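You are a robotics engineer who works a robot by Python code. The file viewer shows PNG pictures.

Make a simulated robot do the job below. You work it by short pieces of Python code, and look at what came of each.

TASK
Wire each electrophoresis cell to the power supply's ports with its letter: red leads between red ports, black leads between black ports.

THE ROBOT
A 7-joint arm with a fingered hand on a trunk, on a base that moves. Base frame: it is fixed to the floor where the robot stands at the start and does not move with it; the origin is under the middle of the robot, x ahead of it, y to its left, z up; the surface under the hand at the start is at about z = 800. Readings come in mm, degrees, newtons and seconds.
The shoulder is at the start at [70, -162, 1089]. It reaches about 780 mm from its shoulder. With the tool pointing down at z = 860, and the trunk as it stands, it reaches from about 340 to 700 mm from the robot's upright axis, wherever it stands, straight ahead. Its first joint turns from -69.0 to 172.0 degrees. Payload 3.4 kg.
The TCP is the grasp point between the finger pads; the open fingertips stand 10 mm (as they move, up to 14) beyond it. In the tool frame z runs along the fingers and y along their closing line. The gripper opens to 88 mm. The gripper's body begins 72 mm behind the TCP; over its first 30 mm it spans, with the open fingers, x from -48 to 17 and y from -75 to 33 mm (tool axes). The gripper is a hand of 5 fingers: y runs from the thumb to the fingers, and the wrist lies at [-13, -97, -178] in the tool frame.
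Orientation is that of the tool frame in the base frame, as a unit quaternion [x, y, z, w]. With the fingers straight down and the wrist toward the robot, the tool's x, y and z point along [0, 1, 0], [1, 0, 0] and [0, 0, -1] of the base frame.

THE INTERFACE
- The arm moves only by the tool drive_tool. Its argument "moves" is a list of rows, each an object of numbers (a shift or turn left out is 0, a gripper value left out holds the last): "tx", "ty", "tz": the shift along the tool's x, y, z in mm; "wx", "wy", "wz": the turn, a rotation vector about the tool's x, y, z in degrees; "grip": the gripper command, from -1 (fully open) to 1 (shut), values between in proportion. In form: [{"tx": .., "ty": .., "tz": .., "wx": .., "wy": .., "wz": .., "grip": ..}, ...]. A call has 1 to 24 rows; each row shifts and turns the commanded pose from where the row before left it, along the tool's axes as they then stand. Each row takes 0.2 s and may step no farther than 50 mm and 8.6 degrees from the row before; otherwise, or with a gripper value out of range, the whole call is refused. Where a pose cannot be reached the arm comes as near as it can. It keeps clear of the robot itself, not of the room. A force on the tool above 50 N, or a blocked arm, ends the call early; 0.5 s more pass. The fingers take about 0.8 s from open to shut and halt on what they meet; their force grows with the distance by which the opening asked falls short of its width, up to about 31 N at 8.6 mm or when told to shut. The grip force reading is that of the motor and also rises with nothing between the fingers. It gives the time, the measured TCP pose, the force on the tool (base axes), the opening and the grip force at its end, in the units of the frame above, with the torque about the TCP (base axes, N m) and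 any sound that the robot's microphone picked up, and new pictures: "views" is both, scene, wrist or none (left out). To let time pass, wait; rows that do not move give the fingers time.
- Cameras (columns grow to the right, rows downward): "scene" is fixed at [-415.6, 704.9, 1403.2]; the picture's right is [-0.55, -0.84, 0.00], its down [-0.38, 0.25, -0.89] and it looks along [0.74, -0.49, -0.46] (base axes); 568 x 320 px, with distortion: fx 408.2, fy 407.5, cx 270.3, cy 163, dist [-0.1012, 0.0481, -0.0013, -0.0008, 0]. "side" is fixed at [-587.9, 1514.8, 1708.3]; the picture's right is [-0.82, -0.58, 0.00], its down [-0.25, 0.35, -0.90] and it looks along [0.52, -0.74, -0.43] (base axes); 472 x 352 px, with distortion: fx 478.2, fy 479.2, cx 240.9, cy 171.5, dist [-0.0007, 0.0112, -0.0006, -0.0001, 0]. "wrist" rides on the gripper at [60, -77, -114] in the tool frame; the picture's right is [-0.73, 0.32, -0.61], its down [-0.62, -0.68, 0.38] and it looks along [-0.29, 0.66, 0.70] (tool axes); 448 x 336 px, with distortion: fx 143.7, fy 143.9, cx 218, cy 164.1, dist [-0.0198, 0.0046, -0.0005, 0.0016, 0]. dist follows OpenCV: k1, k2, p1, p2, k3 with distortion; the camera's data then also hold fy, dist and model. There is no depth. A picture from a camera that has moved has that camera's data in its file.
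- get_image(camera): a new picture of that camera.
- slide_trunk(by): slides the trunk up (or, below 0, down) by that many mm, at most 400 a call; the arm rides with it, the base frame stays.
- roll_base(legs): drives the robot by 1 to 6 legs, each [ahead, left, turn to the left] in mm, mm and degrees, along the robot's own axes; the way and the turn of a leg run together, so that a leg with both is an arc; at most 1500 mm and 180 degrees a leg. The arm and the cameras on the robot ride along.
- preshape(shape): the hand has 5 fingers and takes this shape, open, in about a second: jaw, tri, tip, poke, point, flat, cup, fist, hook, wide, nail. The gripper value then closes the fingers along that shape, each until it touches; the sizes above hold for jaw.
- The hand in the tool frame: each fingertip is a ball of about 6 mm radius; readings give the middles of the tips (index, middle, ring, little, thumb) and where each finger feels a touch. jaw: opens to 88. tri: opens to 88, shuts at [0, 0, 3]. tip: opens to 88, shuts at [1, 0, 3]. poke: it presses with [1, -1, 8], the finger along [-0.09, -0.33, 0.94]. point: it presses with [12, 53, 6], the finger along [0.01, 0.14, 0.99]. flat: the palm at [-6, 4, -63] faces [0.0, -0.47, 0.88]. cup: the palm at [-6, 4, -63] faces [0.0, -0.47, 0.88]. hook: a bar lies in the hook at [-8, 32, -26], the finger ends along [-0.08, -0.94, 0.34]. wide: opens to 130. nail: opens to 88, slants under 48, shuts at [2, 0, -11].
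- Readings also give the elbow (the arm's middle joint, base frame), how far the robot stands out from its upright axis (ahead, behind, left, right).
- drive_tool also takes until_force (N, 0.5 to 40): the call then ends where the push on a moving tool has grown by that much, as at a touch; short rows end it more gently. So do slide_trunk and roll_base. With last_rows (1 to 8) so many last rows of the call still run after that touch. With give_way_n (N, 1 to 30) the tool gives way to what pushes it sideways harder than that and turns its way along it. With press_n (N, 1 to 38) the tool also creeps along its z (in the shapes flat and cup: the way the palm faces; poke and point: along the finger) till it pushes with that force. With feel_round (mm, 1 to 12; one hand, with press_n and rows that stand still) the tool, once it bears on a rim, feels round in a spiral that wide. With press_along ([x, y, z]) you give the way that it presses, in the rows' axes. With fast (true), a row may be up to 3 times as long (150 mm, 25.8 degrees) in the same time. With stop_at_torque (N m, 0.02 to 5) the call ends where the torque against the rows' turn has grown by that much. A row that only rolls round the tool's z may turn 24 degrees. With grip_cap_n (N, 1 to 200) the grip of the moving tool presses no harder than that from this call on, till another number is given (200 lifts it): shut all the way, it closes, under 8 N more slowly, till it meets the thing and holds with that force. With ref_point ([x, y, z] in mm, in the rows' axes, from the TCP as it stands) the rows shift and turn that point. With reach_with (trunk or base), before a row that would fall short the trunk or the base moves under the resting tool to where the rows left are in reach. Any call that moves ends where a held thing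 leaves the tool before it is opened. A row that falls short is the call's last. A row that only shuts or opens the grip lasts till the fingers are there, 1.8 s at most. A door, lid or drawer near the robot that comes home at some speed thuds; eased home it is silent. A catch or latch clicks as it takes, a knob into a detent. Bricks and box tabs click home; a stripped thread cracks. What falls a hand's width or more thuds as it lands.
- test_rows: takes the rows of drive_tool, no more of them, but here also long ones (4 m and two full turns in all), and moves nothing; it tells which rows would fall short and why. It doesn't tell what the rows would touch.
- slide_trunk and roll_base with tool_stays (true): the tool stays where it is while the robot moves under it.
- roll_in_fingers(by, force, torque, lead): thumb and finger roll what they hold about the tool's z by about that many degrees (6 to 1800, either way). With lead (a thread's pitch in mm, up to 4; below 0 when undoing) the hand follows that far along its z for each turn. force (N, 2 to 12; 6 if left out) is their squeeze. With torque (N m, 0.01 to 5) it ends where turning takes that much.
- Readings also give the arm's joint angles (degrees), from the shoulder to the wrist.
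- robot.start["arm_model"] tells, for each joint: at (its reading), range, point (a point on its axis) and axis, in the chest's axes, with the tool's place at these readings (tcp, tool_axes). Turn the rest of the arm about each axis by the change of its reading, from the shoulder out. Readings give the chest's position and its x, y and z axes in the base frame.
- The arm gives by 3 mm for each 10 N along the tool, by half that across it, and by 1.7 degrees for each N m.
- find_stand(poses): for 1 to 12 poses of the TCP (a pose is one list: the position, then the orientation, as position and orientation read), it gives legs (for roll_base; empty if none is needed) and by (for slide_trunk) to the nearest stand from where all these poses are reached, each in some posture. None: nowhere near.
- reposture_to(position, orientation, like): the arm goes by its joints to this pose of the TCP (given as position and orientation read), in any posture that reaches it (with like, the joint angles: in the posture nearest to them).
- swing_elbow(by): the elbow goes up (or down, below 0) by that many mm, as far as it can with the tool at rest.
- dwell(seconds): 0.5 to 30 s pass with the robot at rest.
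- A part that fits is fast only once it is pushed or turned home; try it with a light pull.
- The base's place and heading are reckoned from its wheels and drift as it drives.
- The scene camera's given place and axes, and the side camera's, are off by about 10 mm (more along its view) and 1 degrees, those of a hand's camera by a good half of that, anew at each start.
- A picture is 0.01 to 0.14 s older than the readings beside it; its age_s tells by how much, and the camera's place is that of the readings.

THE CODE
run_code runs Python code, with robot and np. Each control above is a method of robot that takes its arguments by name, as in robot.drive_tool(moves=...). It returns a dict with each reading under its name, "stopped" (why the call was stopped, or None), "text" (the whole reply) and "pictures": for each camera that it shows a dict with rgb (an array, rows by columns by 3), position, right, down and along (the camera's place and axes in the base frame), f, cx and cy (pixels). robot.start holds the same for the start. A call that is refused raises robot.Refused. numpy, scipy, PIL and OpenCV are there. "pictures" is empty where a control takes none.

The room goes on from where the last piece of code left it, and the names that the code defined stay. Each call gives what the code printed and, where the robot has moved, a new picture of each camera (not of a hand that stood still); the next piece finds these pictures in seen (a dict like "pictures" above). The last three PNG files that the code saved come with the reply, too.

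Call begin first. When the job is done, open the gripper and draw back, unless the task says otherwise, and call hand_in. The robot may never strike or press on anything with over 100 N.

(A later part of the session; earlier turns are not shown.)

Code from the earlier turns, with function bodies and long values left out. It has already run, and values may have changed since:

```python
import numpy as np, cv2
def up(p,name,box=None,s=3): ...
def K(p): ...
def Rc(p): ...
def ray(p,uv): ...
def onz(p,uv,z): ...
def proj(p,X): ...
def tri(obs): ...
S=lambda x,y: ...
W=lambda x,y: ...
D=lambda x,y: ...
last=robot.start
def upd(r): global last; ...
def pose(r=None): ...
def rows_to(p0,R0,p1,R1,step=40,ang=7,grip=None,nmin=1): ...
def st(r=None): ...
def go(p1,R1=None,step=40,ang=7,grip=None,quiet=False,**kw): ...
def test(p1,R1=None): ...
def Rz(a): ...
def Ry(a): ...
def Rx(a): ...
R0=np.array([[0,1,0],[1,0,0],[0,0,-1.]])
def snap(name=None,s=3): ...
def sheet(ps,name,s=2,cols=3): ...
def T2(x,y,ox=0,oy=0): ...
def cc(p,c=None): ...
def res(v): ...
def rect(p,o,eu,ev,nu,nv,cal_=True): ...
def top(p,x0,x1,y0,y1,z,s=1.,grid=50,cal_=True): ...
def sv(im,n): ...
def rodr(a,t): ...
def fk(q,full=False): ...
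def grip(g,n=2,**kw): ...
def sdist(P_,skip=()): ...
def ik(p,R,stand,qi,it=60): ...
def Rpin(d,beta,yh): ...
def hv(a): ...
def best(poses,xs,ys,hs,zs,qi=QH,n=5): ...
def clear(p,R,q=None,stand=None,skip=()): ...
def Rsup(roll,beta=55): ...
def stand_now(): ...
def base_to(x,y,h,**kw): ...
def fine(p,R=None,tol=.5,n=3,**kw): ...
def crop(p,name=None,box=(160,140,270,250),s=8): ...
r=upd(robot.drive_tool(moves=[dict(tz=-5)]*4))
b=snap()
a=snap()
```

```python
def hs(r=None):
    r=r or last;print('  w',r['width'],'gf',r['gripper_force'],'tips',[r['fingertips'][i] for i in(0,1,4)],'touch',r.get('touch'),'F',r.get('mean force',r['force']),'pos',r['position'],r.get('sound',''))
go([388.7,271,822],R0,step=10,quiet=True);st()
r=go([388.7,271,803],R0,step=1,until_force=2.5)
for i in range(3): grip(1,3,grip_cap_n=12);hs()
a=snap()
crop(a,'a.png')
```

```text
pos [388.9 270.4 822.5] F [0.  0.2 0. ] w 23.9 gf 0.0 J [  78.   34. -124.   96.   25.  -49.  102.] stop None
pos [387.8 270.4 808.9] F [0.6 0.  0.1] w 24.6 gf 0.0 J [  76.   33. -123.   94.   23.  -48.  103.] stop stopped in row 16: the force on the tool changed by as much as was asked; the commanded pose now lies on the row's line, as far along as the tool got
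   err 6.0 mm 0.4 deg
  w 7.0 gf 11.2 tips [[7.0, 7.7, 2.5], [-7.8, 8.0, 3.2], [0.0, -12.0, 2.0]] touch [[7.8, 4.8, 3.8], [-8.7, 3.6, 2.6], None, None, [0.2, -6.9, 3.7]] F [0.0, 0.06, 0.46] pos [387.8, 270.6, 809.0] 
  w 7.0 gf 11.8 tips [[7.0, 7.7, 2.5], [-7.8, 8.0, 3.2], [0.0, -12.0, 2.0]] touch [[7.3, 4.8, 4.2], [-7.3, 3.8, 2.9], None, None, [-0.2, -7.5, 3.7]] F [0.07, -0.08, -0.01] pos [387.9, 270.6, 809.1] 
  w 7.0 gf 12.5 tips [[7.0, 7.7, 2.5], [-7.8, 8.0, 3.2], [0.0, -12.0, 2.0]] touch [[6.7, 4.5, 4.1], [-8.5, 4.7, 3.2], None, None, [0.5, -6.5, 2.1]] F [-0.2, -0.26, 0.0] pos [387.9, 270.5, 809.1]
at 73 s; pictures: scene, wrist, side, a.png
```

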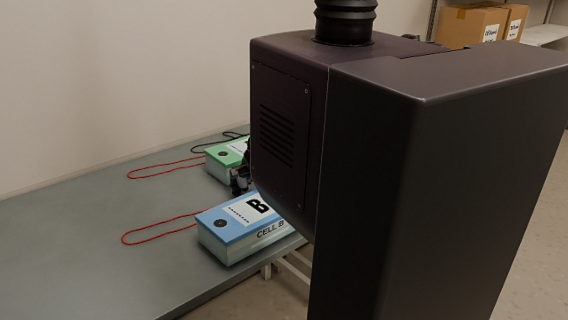

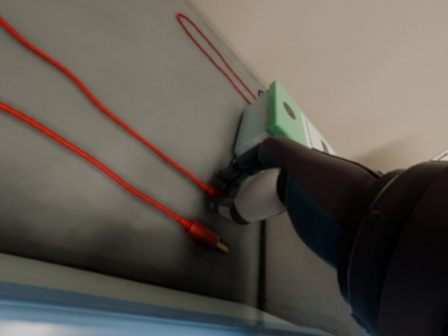

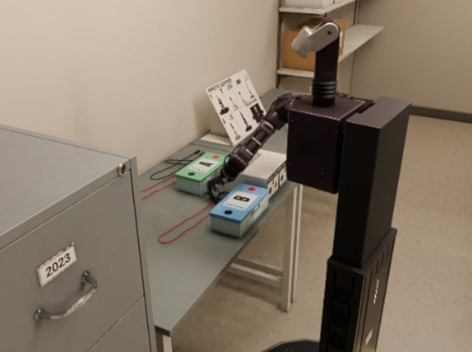

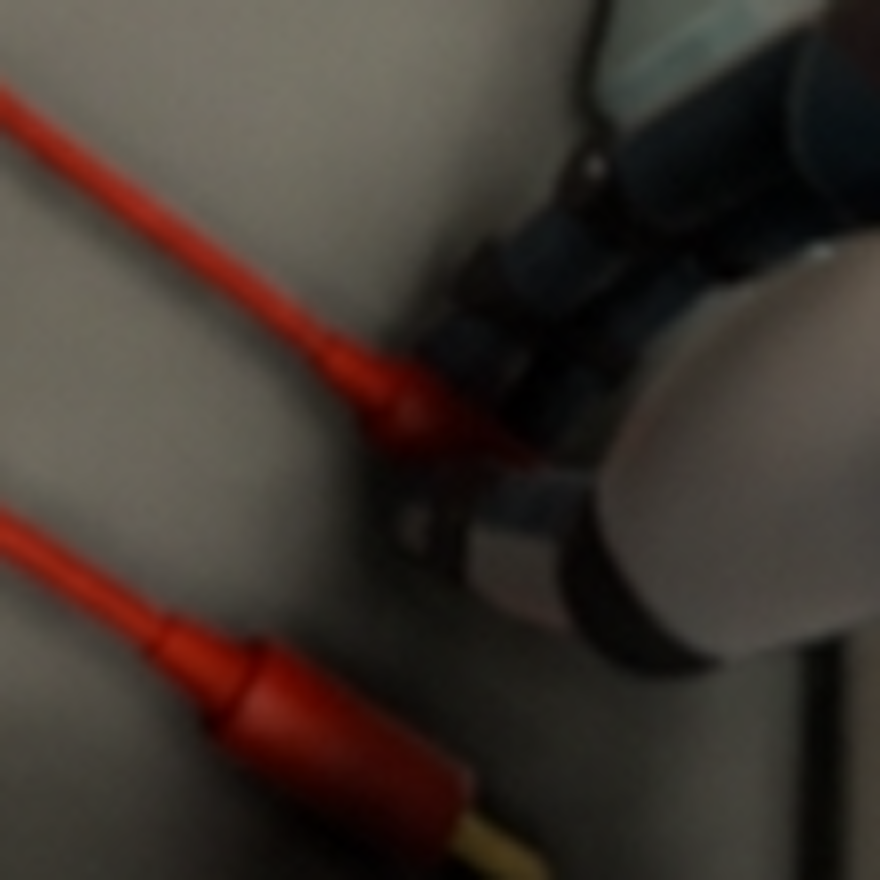

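```python
go([388,272,835],R0,step=5);hs()
a=snap()
go([390,300,930],R0,step=15);hs()
Rp=Ry(-30)@R0
print(test([400,450,1150],Rp))
go([400,450,1150],Rp,step=20,ang=4);hs()
b=snap('b.png')
sv(np.hstack([crop(a,s=6),crop(b,s=6)]),'a.png')
```

```text
pos [388.1 273.7 835.1] F [-0.5  0.  -0.6] w 7.0 gf 12.5 J [  79.   35. -122.   98.   25.  -51.  101.] stop None
   err 1.7 mm 0.3 deg
  w 7.0 gf 12.5 tips [[7.0, 7.7, 2.5], [-7.8, 8.0, 3.2], [0.0, -12.0, 2.0]] touch [[6.6, 4.6, 4.0], [-8.0, 3.4, 3.1], None, None, [-0.1, -6.8, 3.4]] F [-0.5, 0.0, -0.6] pos [388.1, 273.7, 835.1] 
pos [389.9 300.8 929.4] F [-0.6  0.1  0.2] w 6.3 gf 12.1 J [  90.   35. -119.  108.   38.  -60.   97.] stop None
   err 1.0 mm 0.5 deg
  w 6.3 gf 12.1 tips [[6.9, 8.6, 4.1], [-7.8, 8.0, 3.2], [0.0, -12.0, 2.0]] touch [[7.0, 3.8, 4.7], [-8.0, 4.5, 2.9], None, None, [-0.1, -7.4, 2.8]] F [-0.6, 0.1, 0.2] pos [389.9, 300.8, 929.4] 
every row is in reach
fingertips at the last pose, as now bent (base frame): [[409.0, 455.0, 1152.0], [408.0, 440.0, 1153.0], [369.0, 427.0, 1197.0], [365.0, 417.0, 1201.0], [391.0, 448.0, 1144.0]]
pos [ 399.4  448.4 1150.6] F [0.1 0.  0.1] w 6.2 gf 11.4 J [ 125.    7. -122.  116.   44.  -77.  124.] stop None
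   err 1.8 mm 0.2 deg
  w 6.2 gf 11.4 tips [[6.9, 8.6, 4.1], [-7.8, 8.0, 3.2], [0.0, -12.0, 2.0]] touch [[7.4, 4.1, 4.1], [-8.2, 4.3, 3.5], None, None, [0.2, -6.9, 2.9]] F [0.1, 0.0, 0.1] pos [399.4, 448.4, 1150.6]
at 80 s; pictures: scene, wrist, side, b.png, a.png
```

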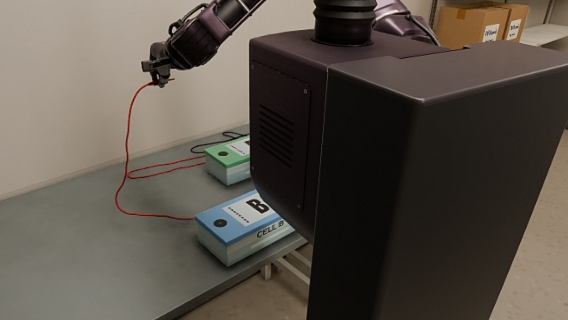

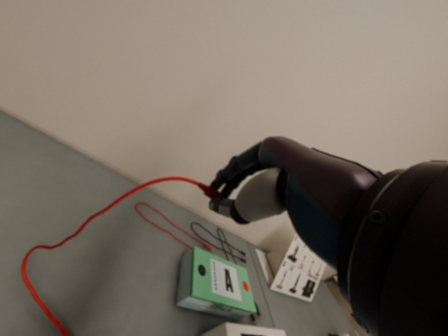

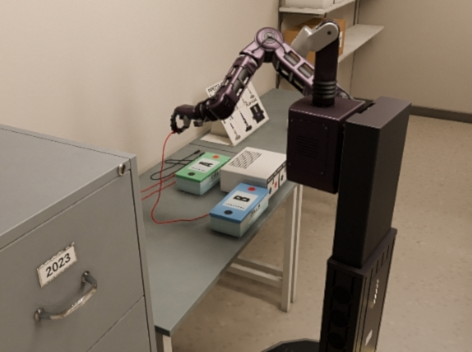

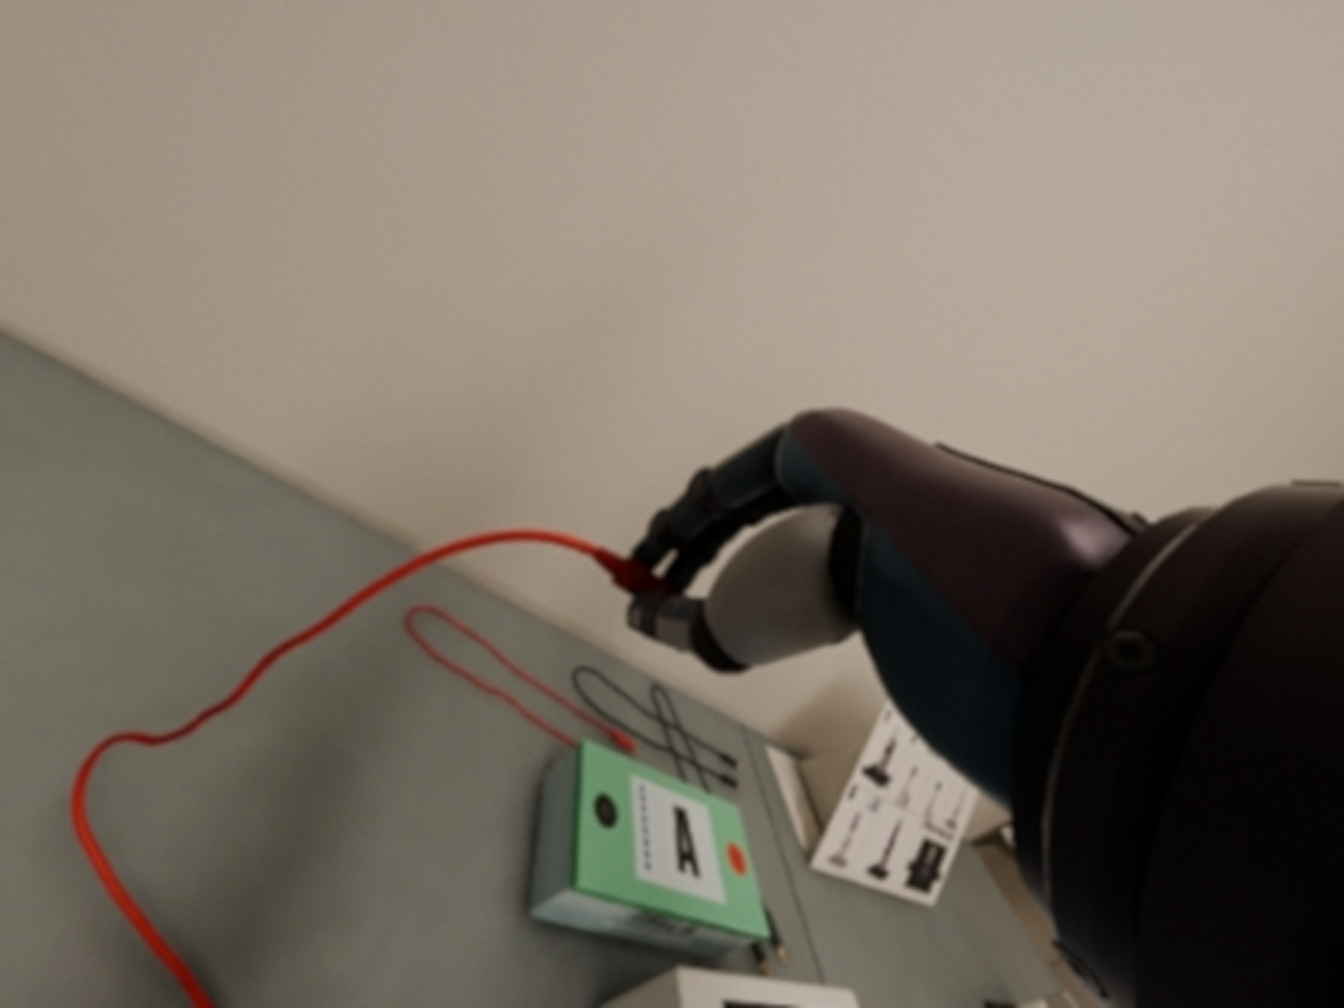

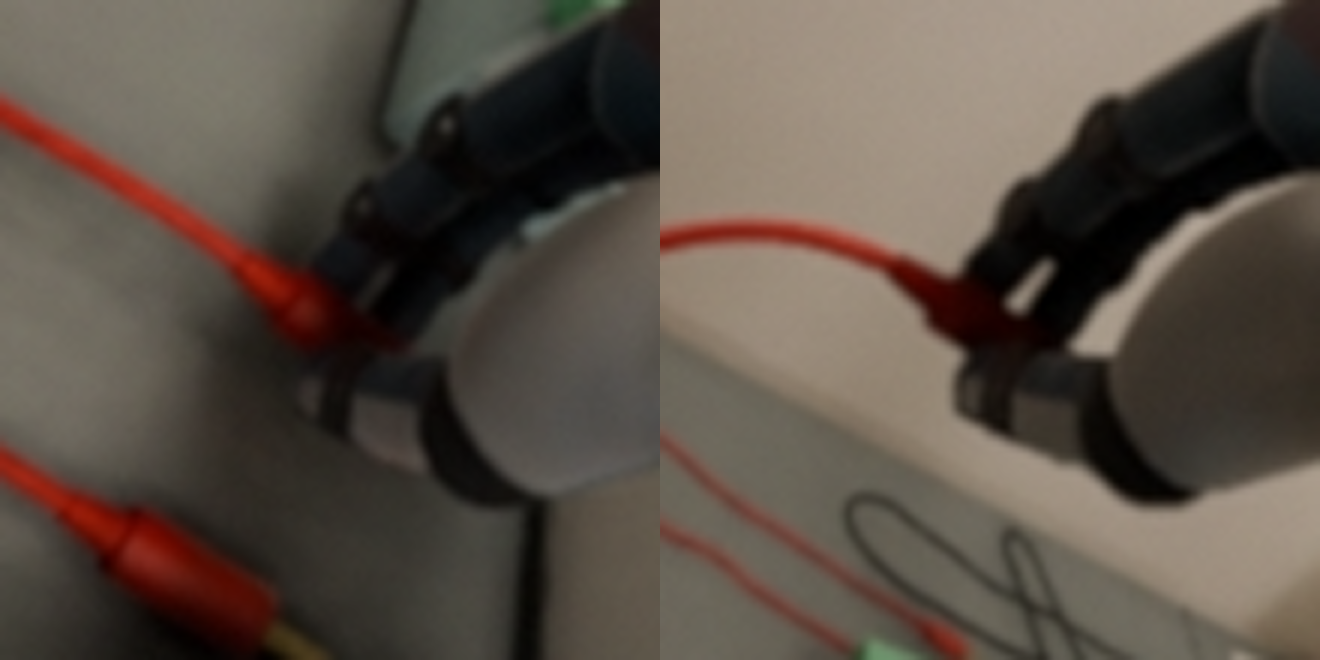

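```python
grip(1,2,grip_cap_n=18);hs()
base_to(-130,600,0);hs()
upd(robot.slide_trunk(by=205));st();hs()
Rp=Ry(-50)@R0
print(test([430,700,1430],Rp))
go([430,700,1430],Rp,step=15,ang=3);hs()
snap('b.png')
```

```text
w 4.7 gf 18.0 tips [[8.0, 6.8, 3.4], [-7.8, 8.0, 3.2], [-0.4, -10.2, 1.6]] touch [[7.8, 3.9, 4.3], [-8.0, 5.5, 3.6], None, None, [0.2, -6.5, 4.8]] F [0.2, -0.19, -0.2] pos [399.6, 448.0, 1150.2] 
base [-130.9, 601.5, -0.4] None
  w 4.0 gf 17.9 tips [[8.5, 6.9, 2.5], [-7.8, 8.0, 3.2], [-0.4, -10.2, 1.6]] touch [[9.7, 4.0, 3.4], [-7.4, 5.1, 3.4], None, None, [0.2, -7.6, 3.7]] F [0.2, 0.2, -0.1] pos [397.6, 657.4, 1151.9] 
pos [ 397.6  656.8 1279.7] F [ 0.1  0.  -0.7] w 1.4 gf 18.2 J [ 125.    7. -122.  116.   45.  -77.  124.] stop the held thing left the tool; the commanded pose is now the measured one
  w 1.4 gf 18.2 tips [[2.9, 4.4, 3.2], [-7.2, -0.9, 0.3], [2.2, -0.9, -1.2]] touch None F [0.1, 0.0, -0.7] pos [397.6, 656.8, 1279.7] 
every row is in reach
fingertips at the last pose, as now bent (base frame): [[434.0, 704.0, 1433.0], [428.0, 694.0, 1430.0], [384.0, 680.0, 1463.0], [379.0, 670.0, 1466.0], [427.0, 703.0, 1431.0]]
pos [ 428.5  700.3 1430.6] F [-0.7 -0.4 -0.3] w 0.0 gf 17.8 J [ 138.    0. -120.  104.   43.  -77.  120.] stop None
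   err 1.6 mm 0.1 deg
  w 0.0 gf 17.8 tips [[6.3, -1.4, 2.0], [-8.2, -6.8, -2.3], [0.1, 6.9, -1.8]] touch None F [-0.7, -0.4, -0.3] pos [428.5, 700.3, 1430.6]
at 89 s; pictures: scene, wrist, side, b.png
```

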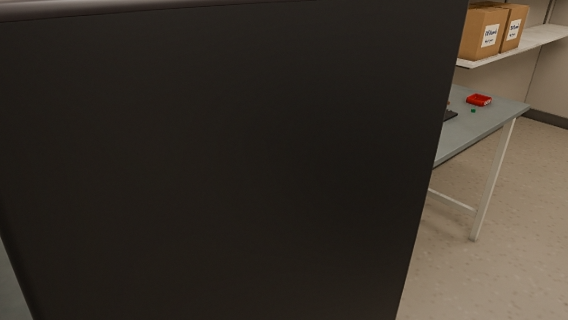

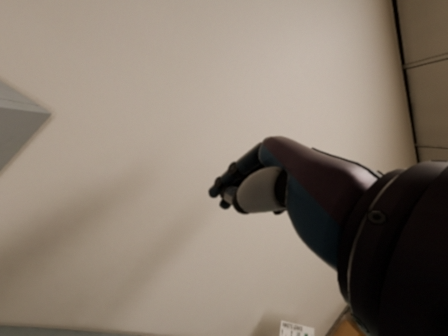

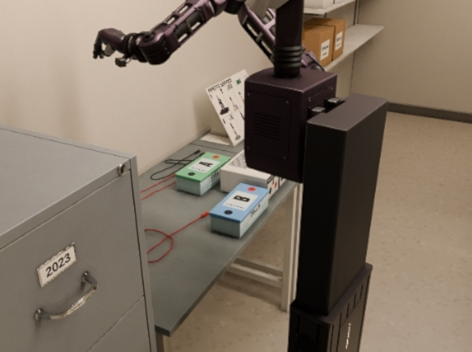

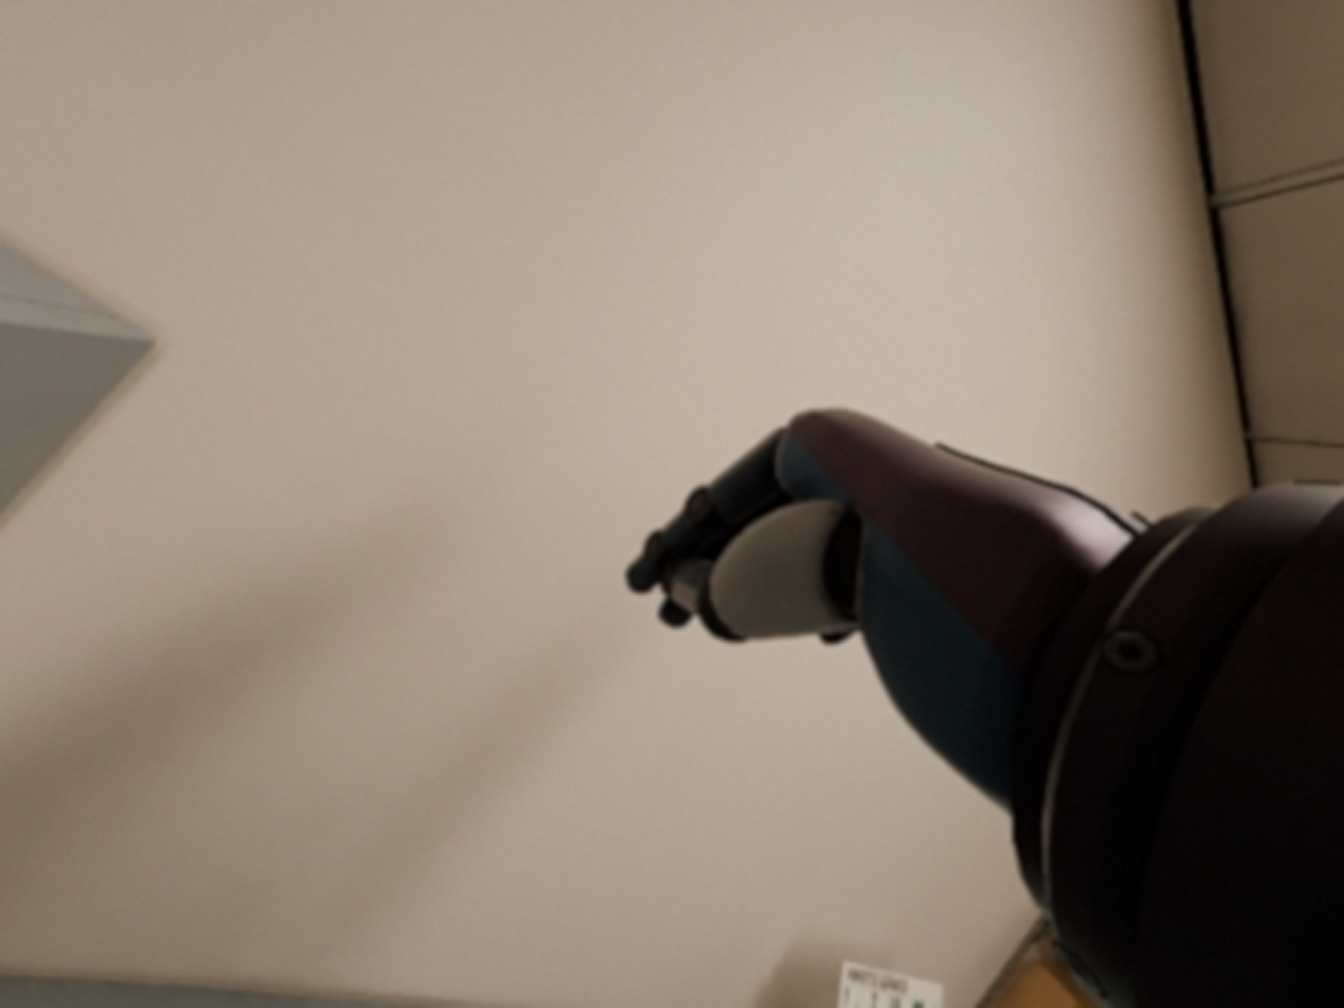

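```python
print(last['text'][-300:])
grip(0,2)
go([420,620,1200],Ry(-15)@R0,quiet=True)
upd(robot.slide_trunk(by=-130))
go([430,520,1000],R0);a=snap('b.png')
sv(top(a,150,750,200,950,804,1.5),'a.png')
```

```text
w a turn about the tool's z of: [30.0, -160.0]
trunk travel left (down, up): [-849.0, 91.0]
robot x, y, heading: [-130.9, 601.6, -0.5]
stands out: [570.0, 261.0, 261.0, 261.0]
chest position: [-132.0, 601.7, 1363.0]
chest axes: [[1.0, -0.0044, -0.0006], [0.0044, 1.0, 0.0004], [0.0006, -0.0004, 1.0]]
pos [ 431.5  517.3 1001.5] F [0.4 0.2 0.5] w 44.4 gf 0.0 J [ 107.   29. -125.  102.   57.  -53.   90.] stop None
   err 3.4 mm 0.1 deg
at 100 s; pictures: scene, wrist, side, b.png, a.png
```

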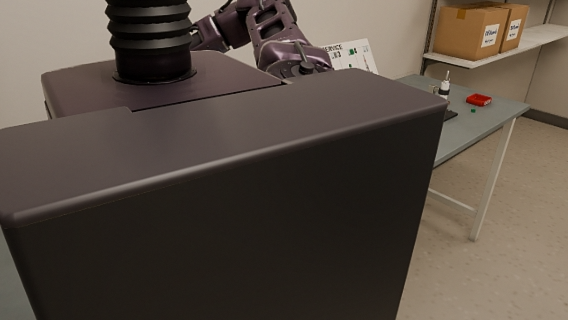

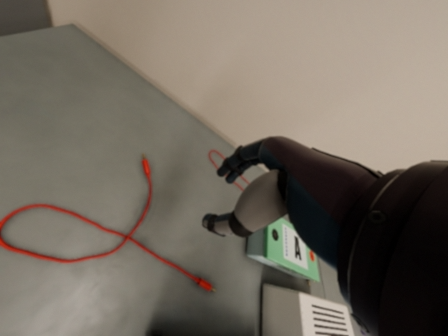

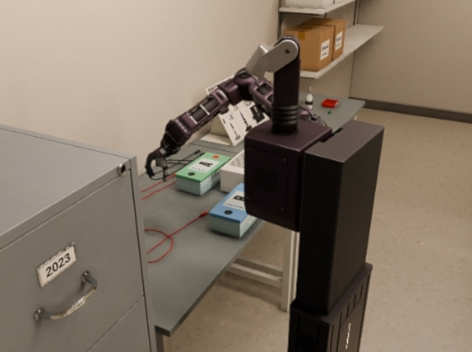

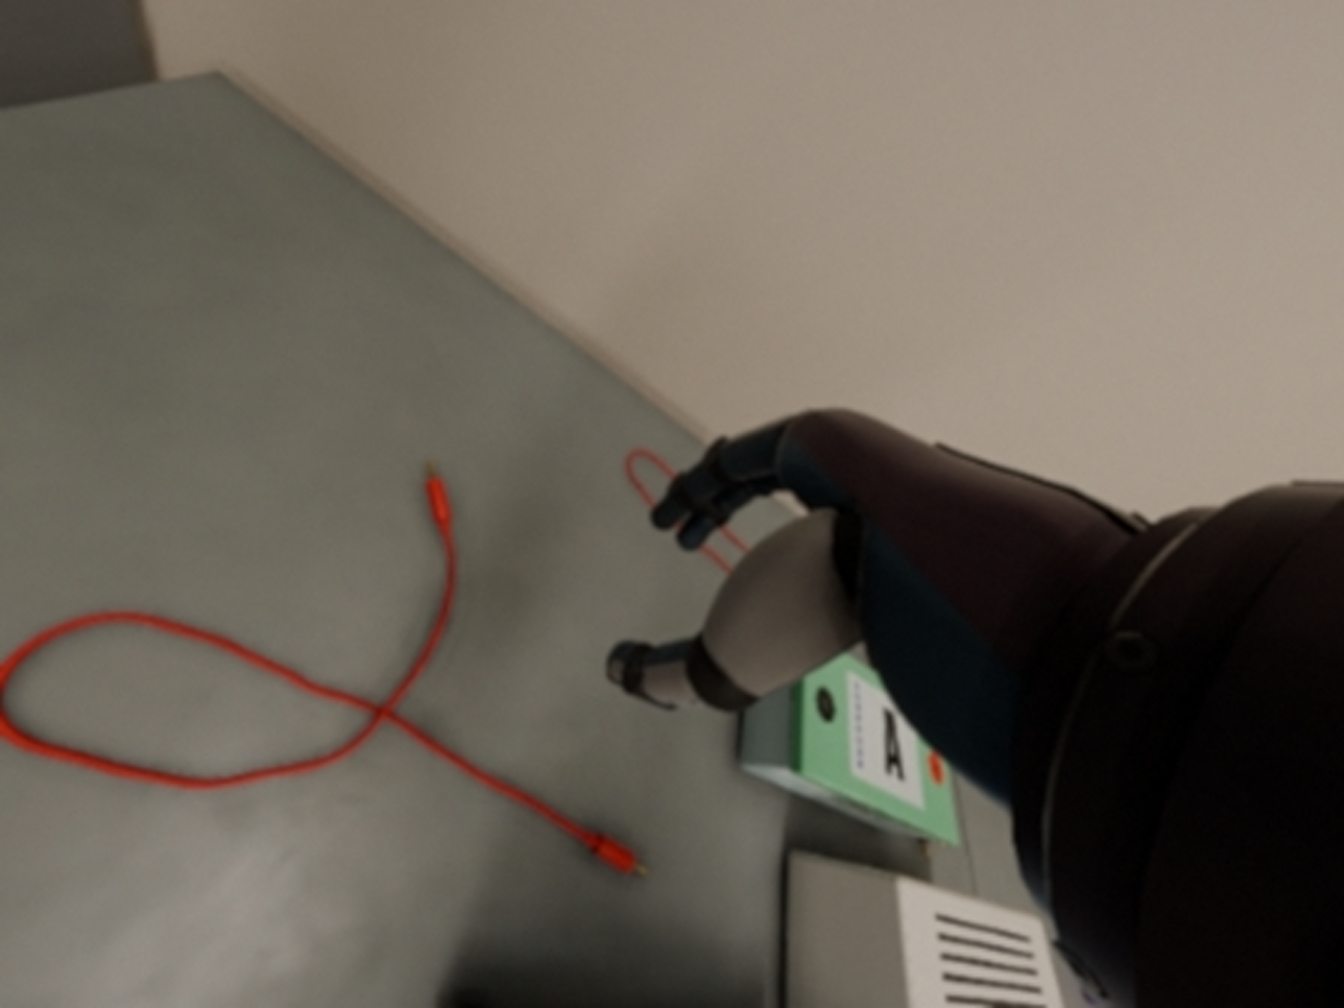

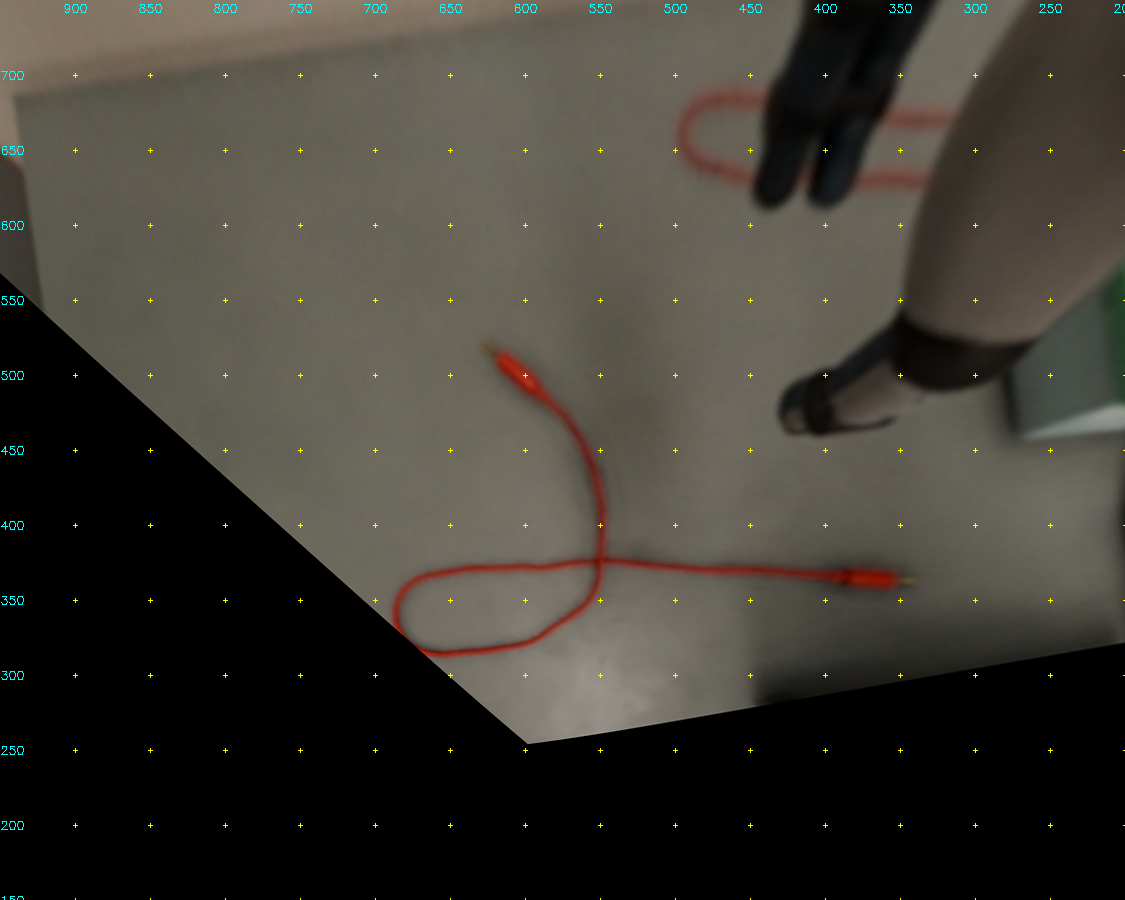

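```python
def Rpick(az,beta): return Rpin(hv(az),beta,hv(az-90))
for be in (55,70,90):
    R=Rpick(47,be);print(be,ik([503,604,808],R,stand_now(),last['joint angles']))
R=Rpick(47,55)
o=best([(np.array([503,604,808.]),R)],[-200,-130,-70],[550,620],[0,-20,-40],[1100,1230,1350],n=6)
```

```text
55 (array([ 56.5,   9.6, -92. ,  57.6,   9.3, -52. , 138.5]), np.float64(4.975098175917906e-13), np.float64(29.026446350695053))
70 (array([  65.6,    1.4, -105.7,   47.1,   33.5,  -56. ,  126.4]), np.float64(2.415736914799624e-13), np.float64(24.448506634849466))
90 (array([  68.3,  -12. , -118.3,   24.9,   59.9,  -62.7,  102.6]), np.float64(22.658367273533816), np.float64(10.959106682057328))
(np.float64(29.4), (-200, 620, 0, 1100), (12.0, 'table', 11), [array([  77.,   12., -100.,   59.,   34.,  -52.,  129.])])
(np.float64(29.2), (-130, 620, 0, 1230), (12.0, 'table', 11), [array([ 58.,  14., -95.,  61.,  11., -52., 141.])])
(np.float64(24.2), (-130, 550, 0, 1230), (12.0, 'table', 11), [array([ 58.,   1., -96.,  50.,  12., -53., 141.])])
(np.float64(22.6), (-200, 550, 0, 1100), (12.0, 'table', 11), [array([ 76.,  -0., -99.,  46.,  35., -52., 128.])])
(np.float64(21.3), (-70, 620, 0, 1350), (12.0, 'table', 11), [array([ 40.,   6., -87.,  42., -13., -41., 151.])])
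(np.float64(18.2), (-70, 620, -20, 1230), (12.0, 'table', 11), [array([ 55.,  -5., -99.,  60.,   7., -53., 136.])])
at 100 s; pictures: none, as the robot has not moved
```

```python
upd(robot.preshape(shape='tip'));grip(0.42,1)
R=Rpick(47,55)
go(np.array([503,604,880.])-25*hv(47),R,step=25,ang=5)
a=snap()
go(np.array([503,604,840.])-28*hv(47),R,step=15,ang=5)
b=snap('b.png')
sv(np.hstack([top(a,465,545,565,645,805.5,8,10),top(b,465,545,565,645,805.5,8,10)]),'a.png')
```

```text
pos [486.  587.6 877.2] F [ 0.2  0.4 -0.6] w 25.8 gf 0.1 J [  74.   18. -110.   80.   22.  -61.  151.] stop None
   err 3.4 mm 0.2 deg
pos [483.9 583.4 840. ] F [-0.3 -0.2 -0.2] w 25.8 gf 0.0 J [  69.   16. -110.   74.   18.  -58.  152.] stop None
   err 0.1 mm 0.1 deg
at 107 s; pictures: scene, wrist, side, b.png, a.png
```

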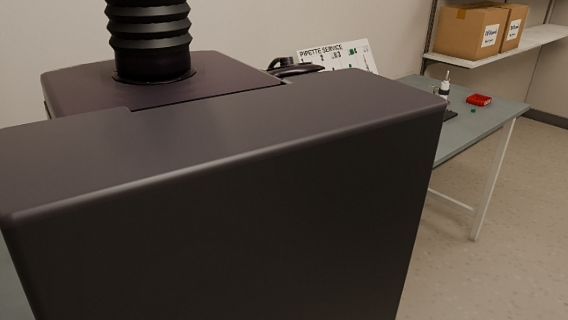

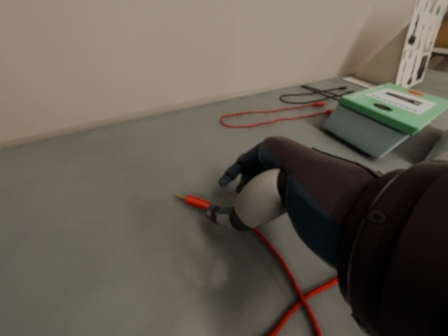

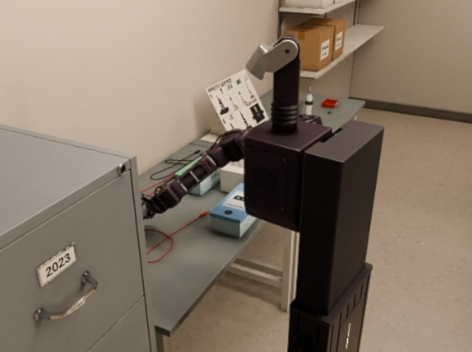

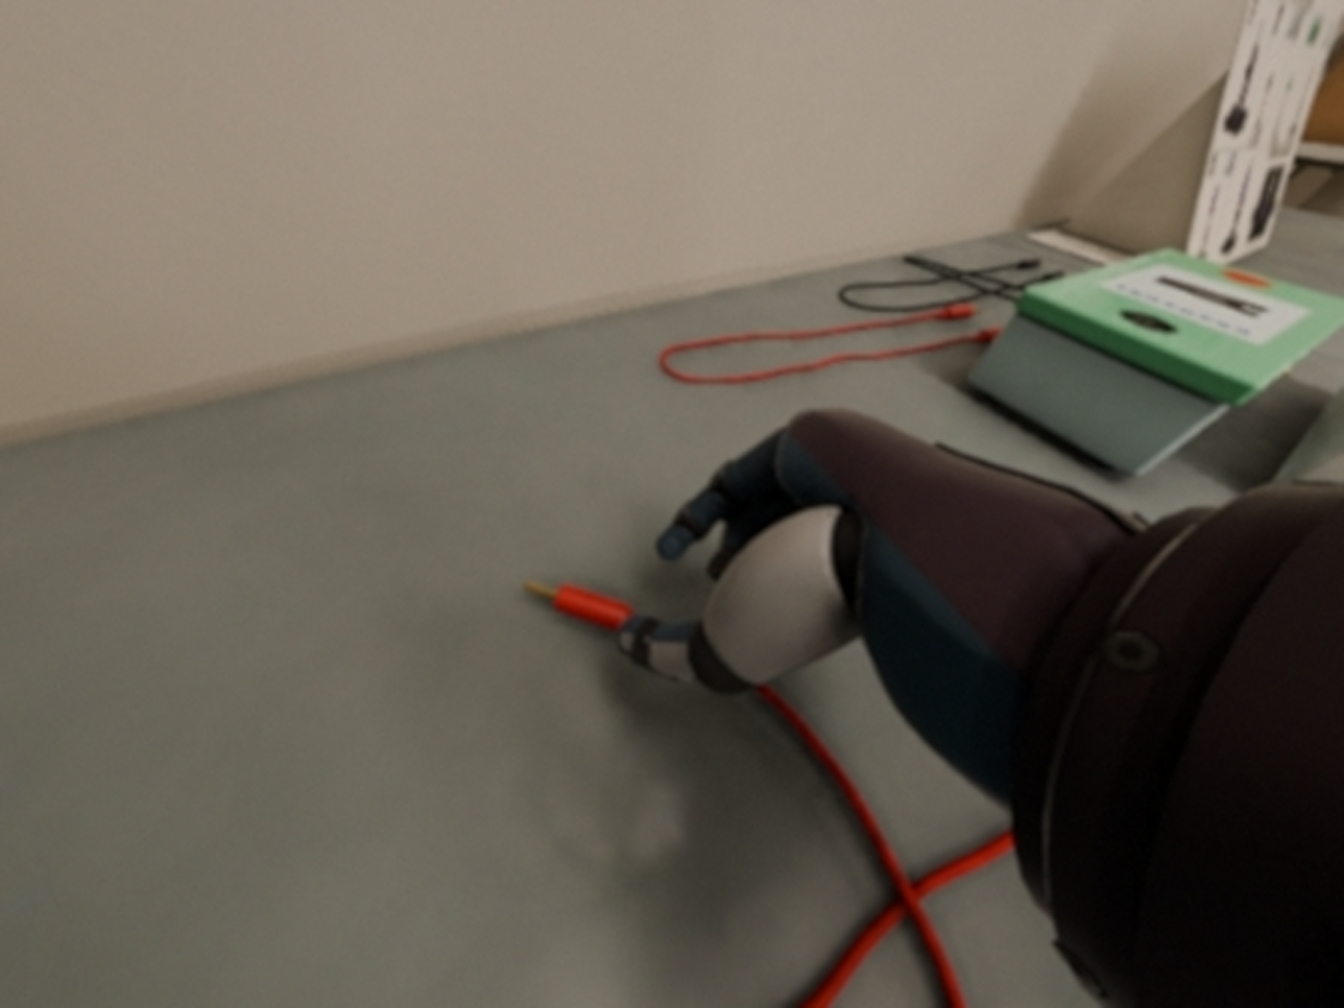

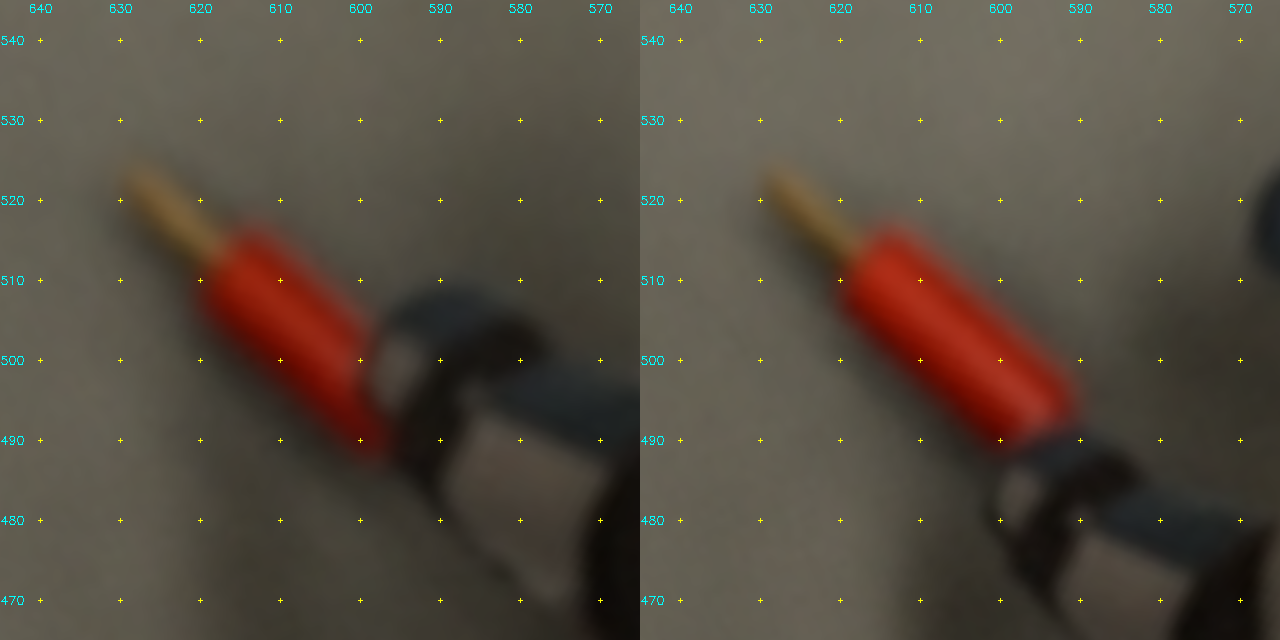

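```python
c=np.array([502.3,606.2,0]);R=Rpick(47.4,55);mid=np.array([0,-1,2.7])
tg=c-R@mid;tg[2]=822
go(tg,R,step=8,quiet=True);st()
tg[2]=802
r=go(tg,R,step=1,until_force=2.5);hs();print(last['fingertips'])
for i in range(3): grip(1,3,grip_cap_n=6);hs()
a=snap()
crop(a,'a.png')
```

```text
pos [501.5 603.3 823.2] F [ 0.1  0.3 -0.3] w 25.8 gf 0.0 J [  65.   10. -107.   62.   17.  -53.  148.] stop None
pos [501.9 603.9 810.5] F [0.  0.  1.1] w 26.5 gf 0.0 J [  61.   10. -102.   59.   13.  -52.  145.] stop stopped in row 16: the force on the tool changed by as much as was asked; the commanded pose now lies on the row's line, as far along as the tool got
   err 8.5 mm 0.2 deg
  w 26.5 gf 0.0 tips [[0.0, 18.1, 3.3], [-7.5, -2.8, -40.1], [-0.3, -19.2, 1.9]] touch None F [0.0, 0.0, 1.1] pos [501.9, 603.9, 810.5] 
[[0.0, 18.1, 3.3], [-7.5, -2.8, -40.1], [-21.0, -5.6, -46.1], [-30.3, -6.5, -52.0], [-0.3, -19.2, 1.9]]
  w 7.9 gf 6.4 tips [[1.9, 7.5, 2.5], [-7.7, -3.0, -44.9], [-0.5, -10.8, 1.6]] touch [[1.4, 5.2, 4.5], None, None, None, [-0.1, -8.3, 4.5]] F [0.02, 0.0, 0.48] pos [501.8, 603.7, 810.4] 
  w 7.9 gf 5.7 tips [[0.7, 7.3, 2.7], [-7.2, -1.9, -49.4], [-0.5, -10.8, 1.6]] touch [[0.3, 4.6, 4.3], None, None, None, [-0.3, -7.4, 4.1]] F [0.07, 0.37, 0.79] pos [501.9, 603.7, 810.5] 
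  w 7.9 gf 6.0 tips [[0.7, 7.3, 2.7], [-7.2, -1.9, -49.4], [-0.5, -10.8, 1.6]] touch [[1.2, 6.0, 3.9], None, None, None, [-0.2, -6.5, 3.6]] F [0.1, 0.17, 1.12] pos [501.9, 603.7, 810.5]
at 115 s; pictures: scene, wrist, side, a.png
```

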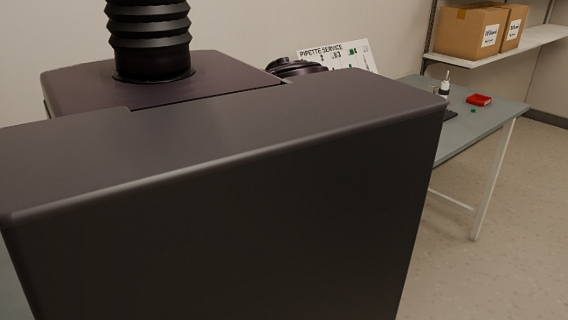

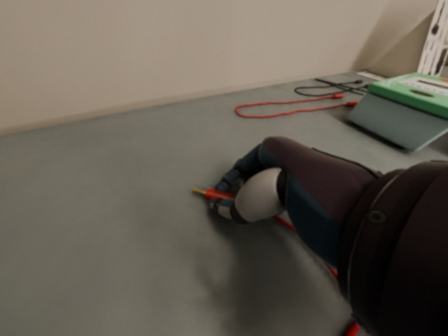

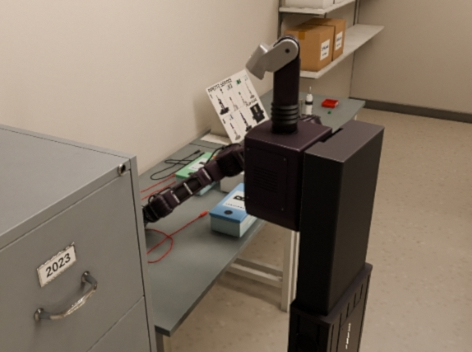

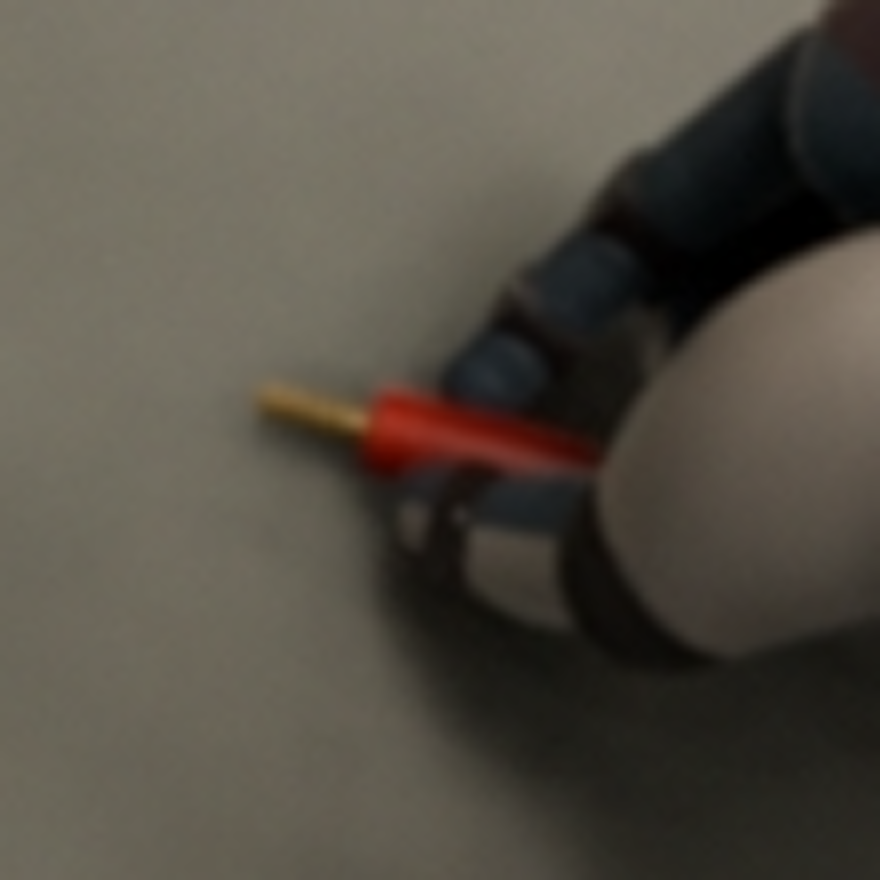

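```python
ps=[a]
go(pose()[0]+[0,0,7],step=3,quiet=True);hs();ps.append(snap())
for i in range(4):
    upd(robot.dwell(seconds=8));hs();ps.append(snap())
def strip(ps,name,box=(180,165,250,225),s=7,cols=3):
    ims=[]
    for p in ps:
        im=crop(p,None,box,s).copy()
        for u in range(box[0],box[2],10):
            for v in range(box[1],box[3],10): cv2.drawMarker(im,(int((u-box[0]+.5)*s),int((v-box[1]+.5)*s)),(0,255,255),cv2.MARKER_CROSS,4)
        ims.append(im)
    while len(ims)%cols: ims.append(np.zeros_like(ims[0]))
    sv(np.vstack([np.hstack(ims[i:i+cols]) for i in range(0,len(ims),cols)]),name)
strip(ps,'a.png')
```

```text
w 7.6 gf 5.9 tips [[0.6, 9.7, 2.7], [-7.2, -1.9, -49.4], [1.6, -11.2, 1.9]] touch [[-0.1, 4.7, 4.2], None, None, None, [0.1, -5.8, 4.1]] F [-0.1, -0.1, -0.3] pos [502.7, 604.9, 817.1] 
  w 7.6 gf 6.2 tips [[0.6, 9.7, 2.7], [-7.2, -1.9, -49.4], [1.6, -11.2, 1.9]] touch [[0.3, 4.9, 3.8], None, None, None, [-0.7, -6.2, 3.8]] F [0.03, -0.02, -0.13] pos [502.7, 605.1, 816.9] 
  w 7.6 gf 5.9 tips [[0.6, 9.7, 2.7], [-7.2, -1.9, -49.4], [1.6, -11.2, 1.9]] touch [[-0.2, 4.7, 3.7], None, None, None, [0.5, -5.8, 4.2]] F [0.05, 0.02, -0.14] pos [502.7, 605.1, 816.9] 
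  w 0.0 gf 4.3 tips [[1.7, 3.2, 3.0], [-7.1, -2.2, -45.6], [1.3, -6.3, 3.0]] touch None F [0.08, -0.13, 0.45] pos [502.4, 605.0, 817.6] 
  w 0.0 gf 6.4 tips [[1.1, 3.1, 3.4], [-6.8, -2.1, -47.0], [-0.4, -5.3, 2.6]] touch None F [-0.01, 0.38, 2.47] pos [501.5, 604.9, 818.4]
at 148 s; pictures: scene, wrist, side, a.png
```

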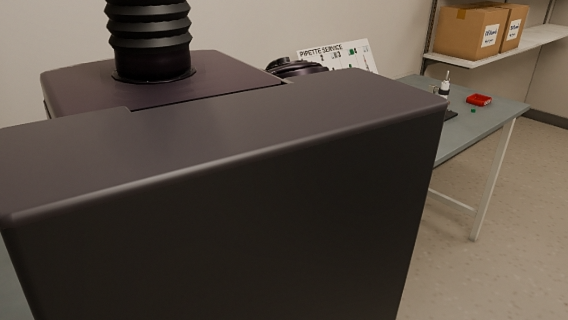

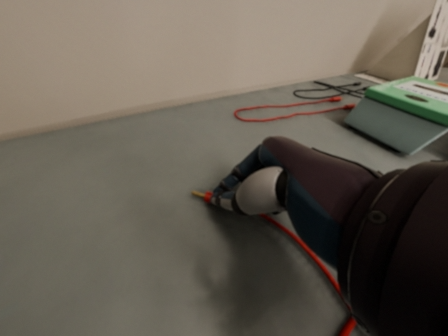

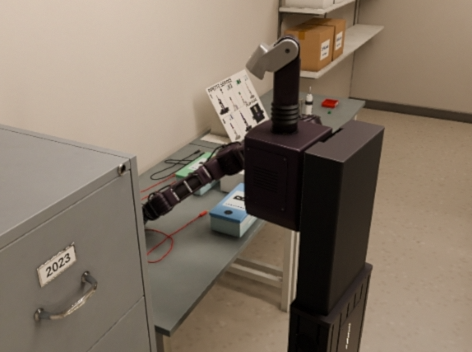

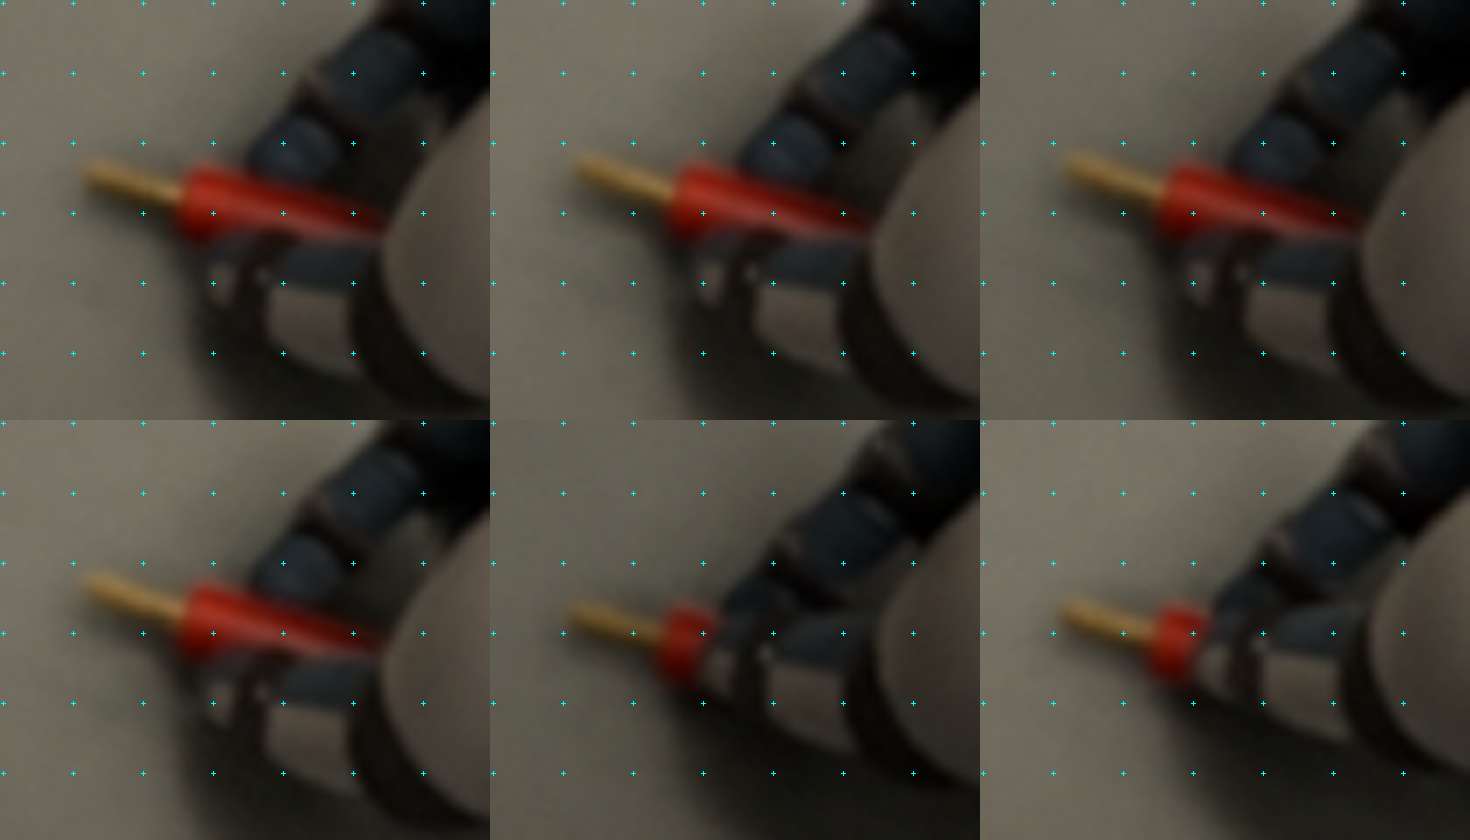

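```python
grip(0.42,2)
R=Rpick(47.4,55)
go(np.array([502.3,606.2,838.])-32*hv(47),R,step=10,quiet=True)
b=snap();sv(top(b,465,545,565,645,805.5,8,10),'a.png')
# probe beside the plug
side=np.array([502.3,606.2,0])+70*hv(137)
grip(0.72,1)
for be in (55,62,70):
    R=Rpick(47.4,be)
    go(side+[0,0,822],R,step=15,quiet=True)
    r=go(side+[0,0,800],R,step=1,until_force=2.5,quiet=True)
    r=upd(robot.drive_tool(moves=[{}]*6,press_n=4,press_along=[float(x) for x in R.T@[0,0,-1]]));hs()
    p,Rm=pose();print(be,'tip heights',[(Rm@np.array(t)+p)[2].round(1) for t in last['fingertips']],'torque',last['wrist_torque'])
    go(p+[0,0,14],step=8,quiet=True)
```

```text
pos [450.9 655.8 809.3] F [0.1 0.3 1.3] w 13.2 gf 0.0 J [ 57.   8. -98.  69.   8. -64. 147.] stop stopped in row 14: the force on the tool changed by as much as was asked; the commanded pose now lies on the row's line, as far along as the tool got
   err 9.5 mm 0.1 deg
  w 12.1 gf 0.0 tips [[1.5, 12.5, 2.8], [-7.0, -3.4, -39.7], [-0.6, -13.0, 1.2]] touch [None, None, None, None, [-4.6, -14.2, 8.4]] F [-0.34, -0.56, 3.8] pos [451.2, 656.2, 809.6] 
55 tip heights [np.float64(808.2), np.float64(838.1), np.float64(835.3), np.float64(835.0), np.float64(808.3)] torque [0.03, 0.02, -0.01]
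pos [451.6 655.5 811.3] F [0.8 0.5 2. ] w 13.1 gf 0.1 J [ 58.   5. -97.  65.  14. -67. 138.] stop stopped in row 16: the force on the tool changed by as much as was asked; the commanded pose now lies on the row's line, as far along as the tool got
   err 11.4 mm 0.2 deg
  w 12.5 gf 0.0 tips [[1.5, 12.5, 2.8], [-7.0, -3.4, -39.7], [0.2, -12.5, 3.2]] touch [None, None, None, None, [-4.7, -14.0, 9.6]] F [0.05, -0.18, 3.5] pos [452.1, 655.6, 811.6] 
62 tip heights [np.float64(809.8), np.float64(843.3), np.float64(842.3), np.float64(843.3), np.float64(808.9)] torque [0.06, 0.02, 0.02]
pos [449.1 653.5 810.3] F [-0.5 -0.7  3.3] w 11.4 gf 0.2 J [ 59.   2. -96.  61.  21. -71. 130.] stop stopped in row 13: the force on the tool changed by as much as was asked; the commanded pose now lies on the row's line, as far along as the tool got
   err 10.5 mm 0.1 deg
  w 12.6 gf 0.1 tips [[2.4, 4.1, 0.9], [-7.3, -3.0, -41.4], [1.1, -6.6, 1.4]] touch [None, None, None, None, [-2.7, -5.8, 5.4]] F [-0.52, 0.25, 2.79] pos [448.4, 652.0, 809.2] 
70 tip heights [np.float64(809.2), np.float64(845.7), np.float64(847.8), np.float64(848.8), np.float64(808.2)] torque [-0.03, -0.01, 0.01]
at 172 s; pictures: scene, wrist, side, a.png
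```

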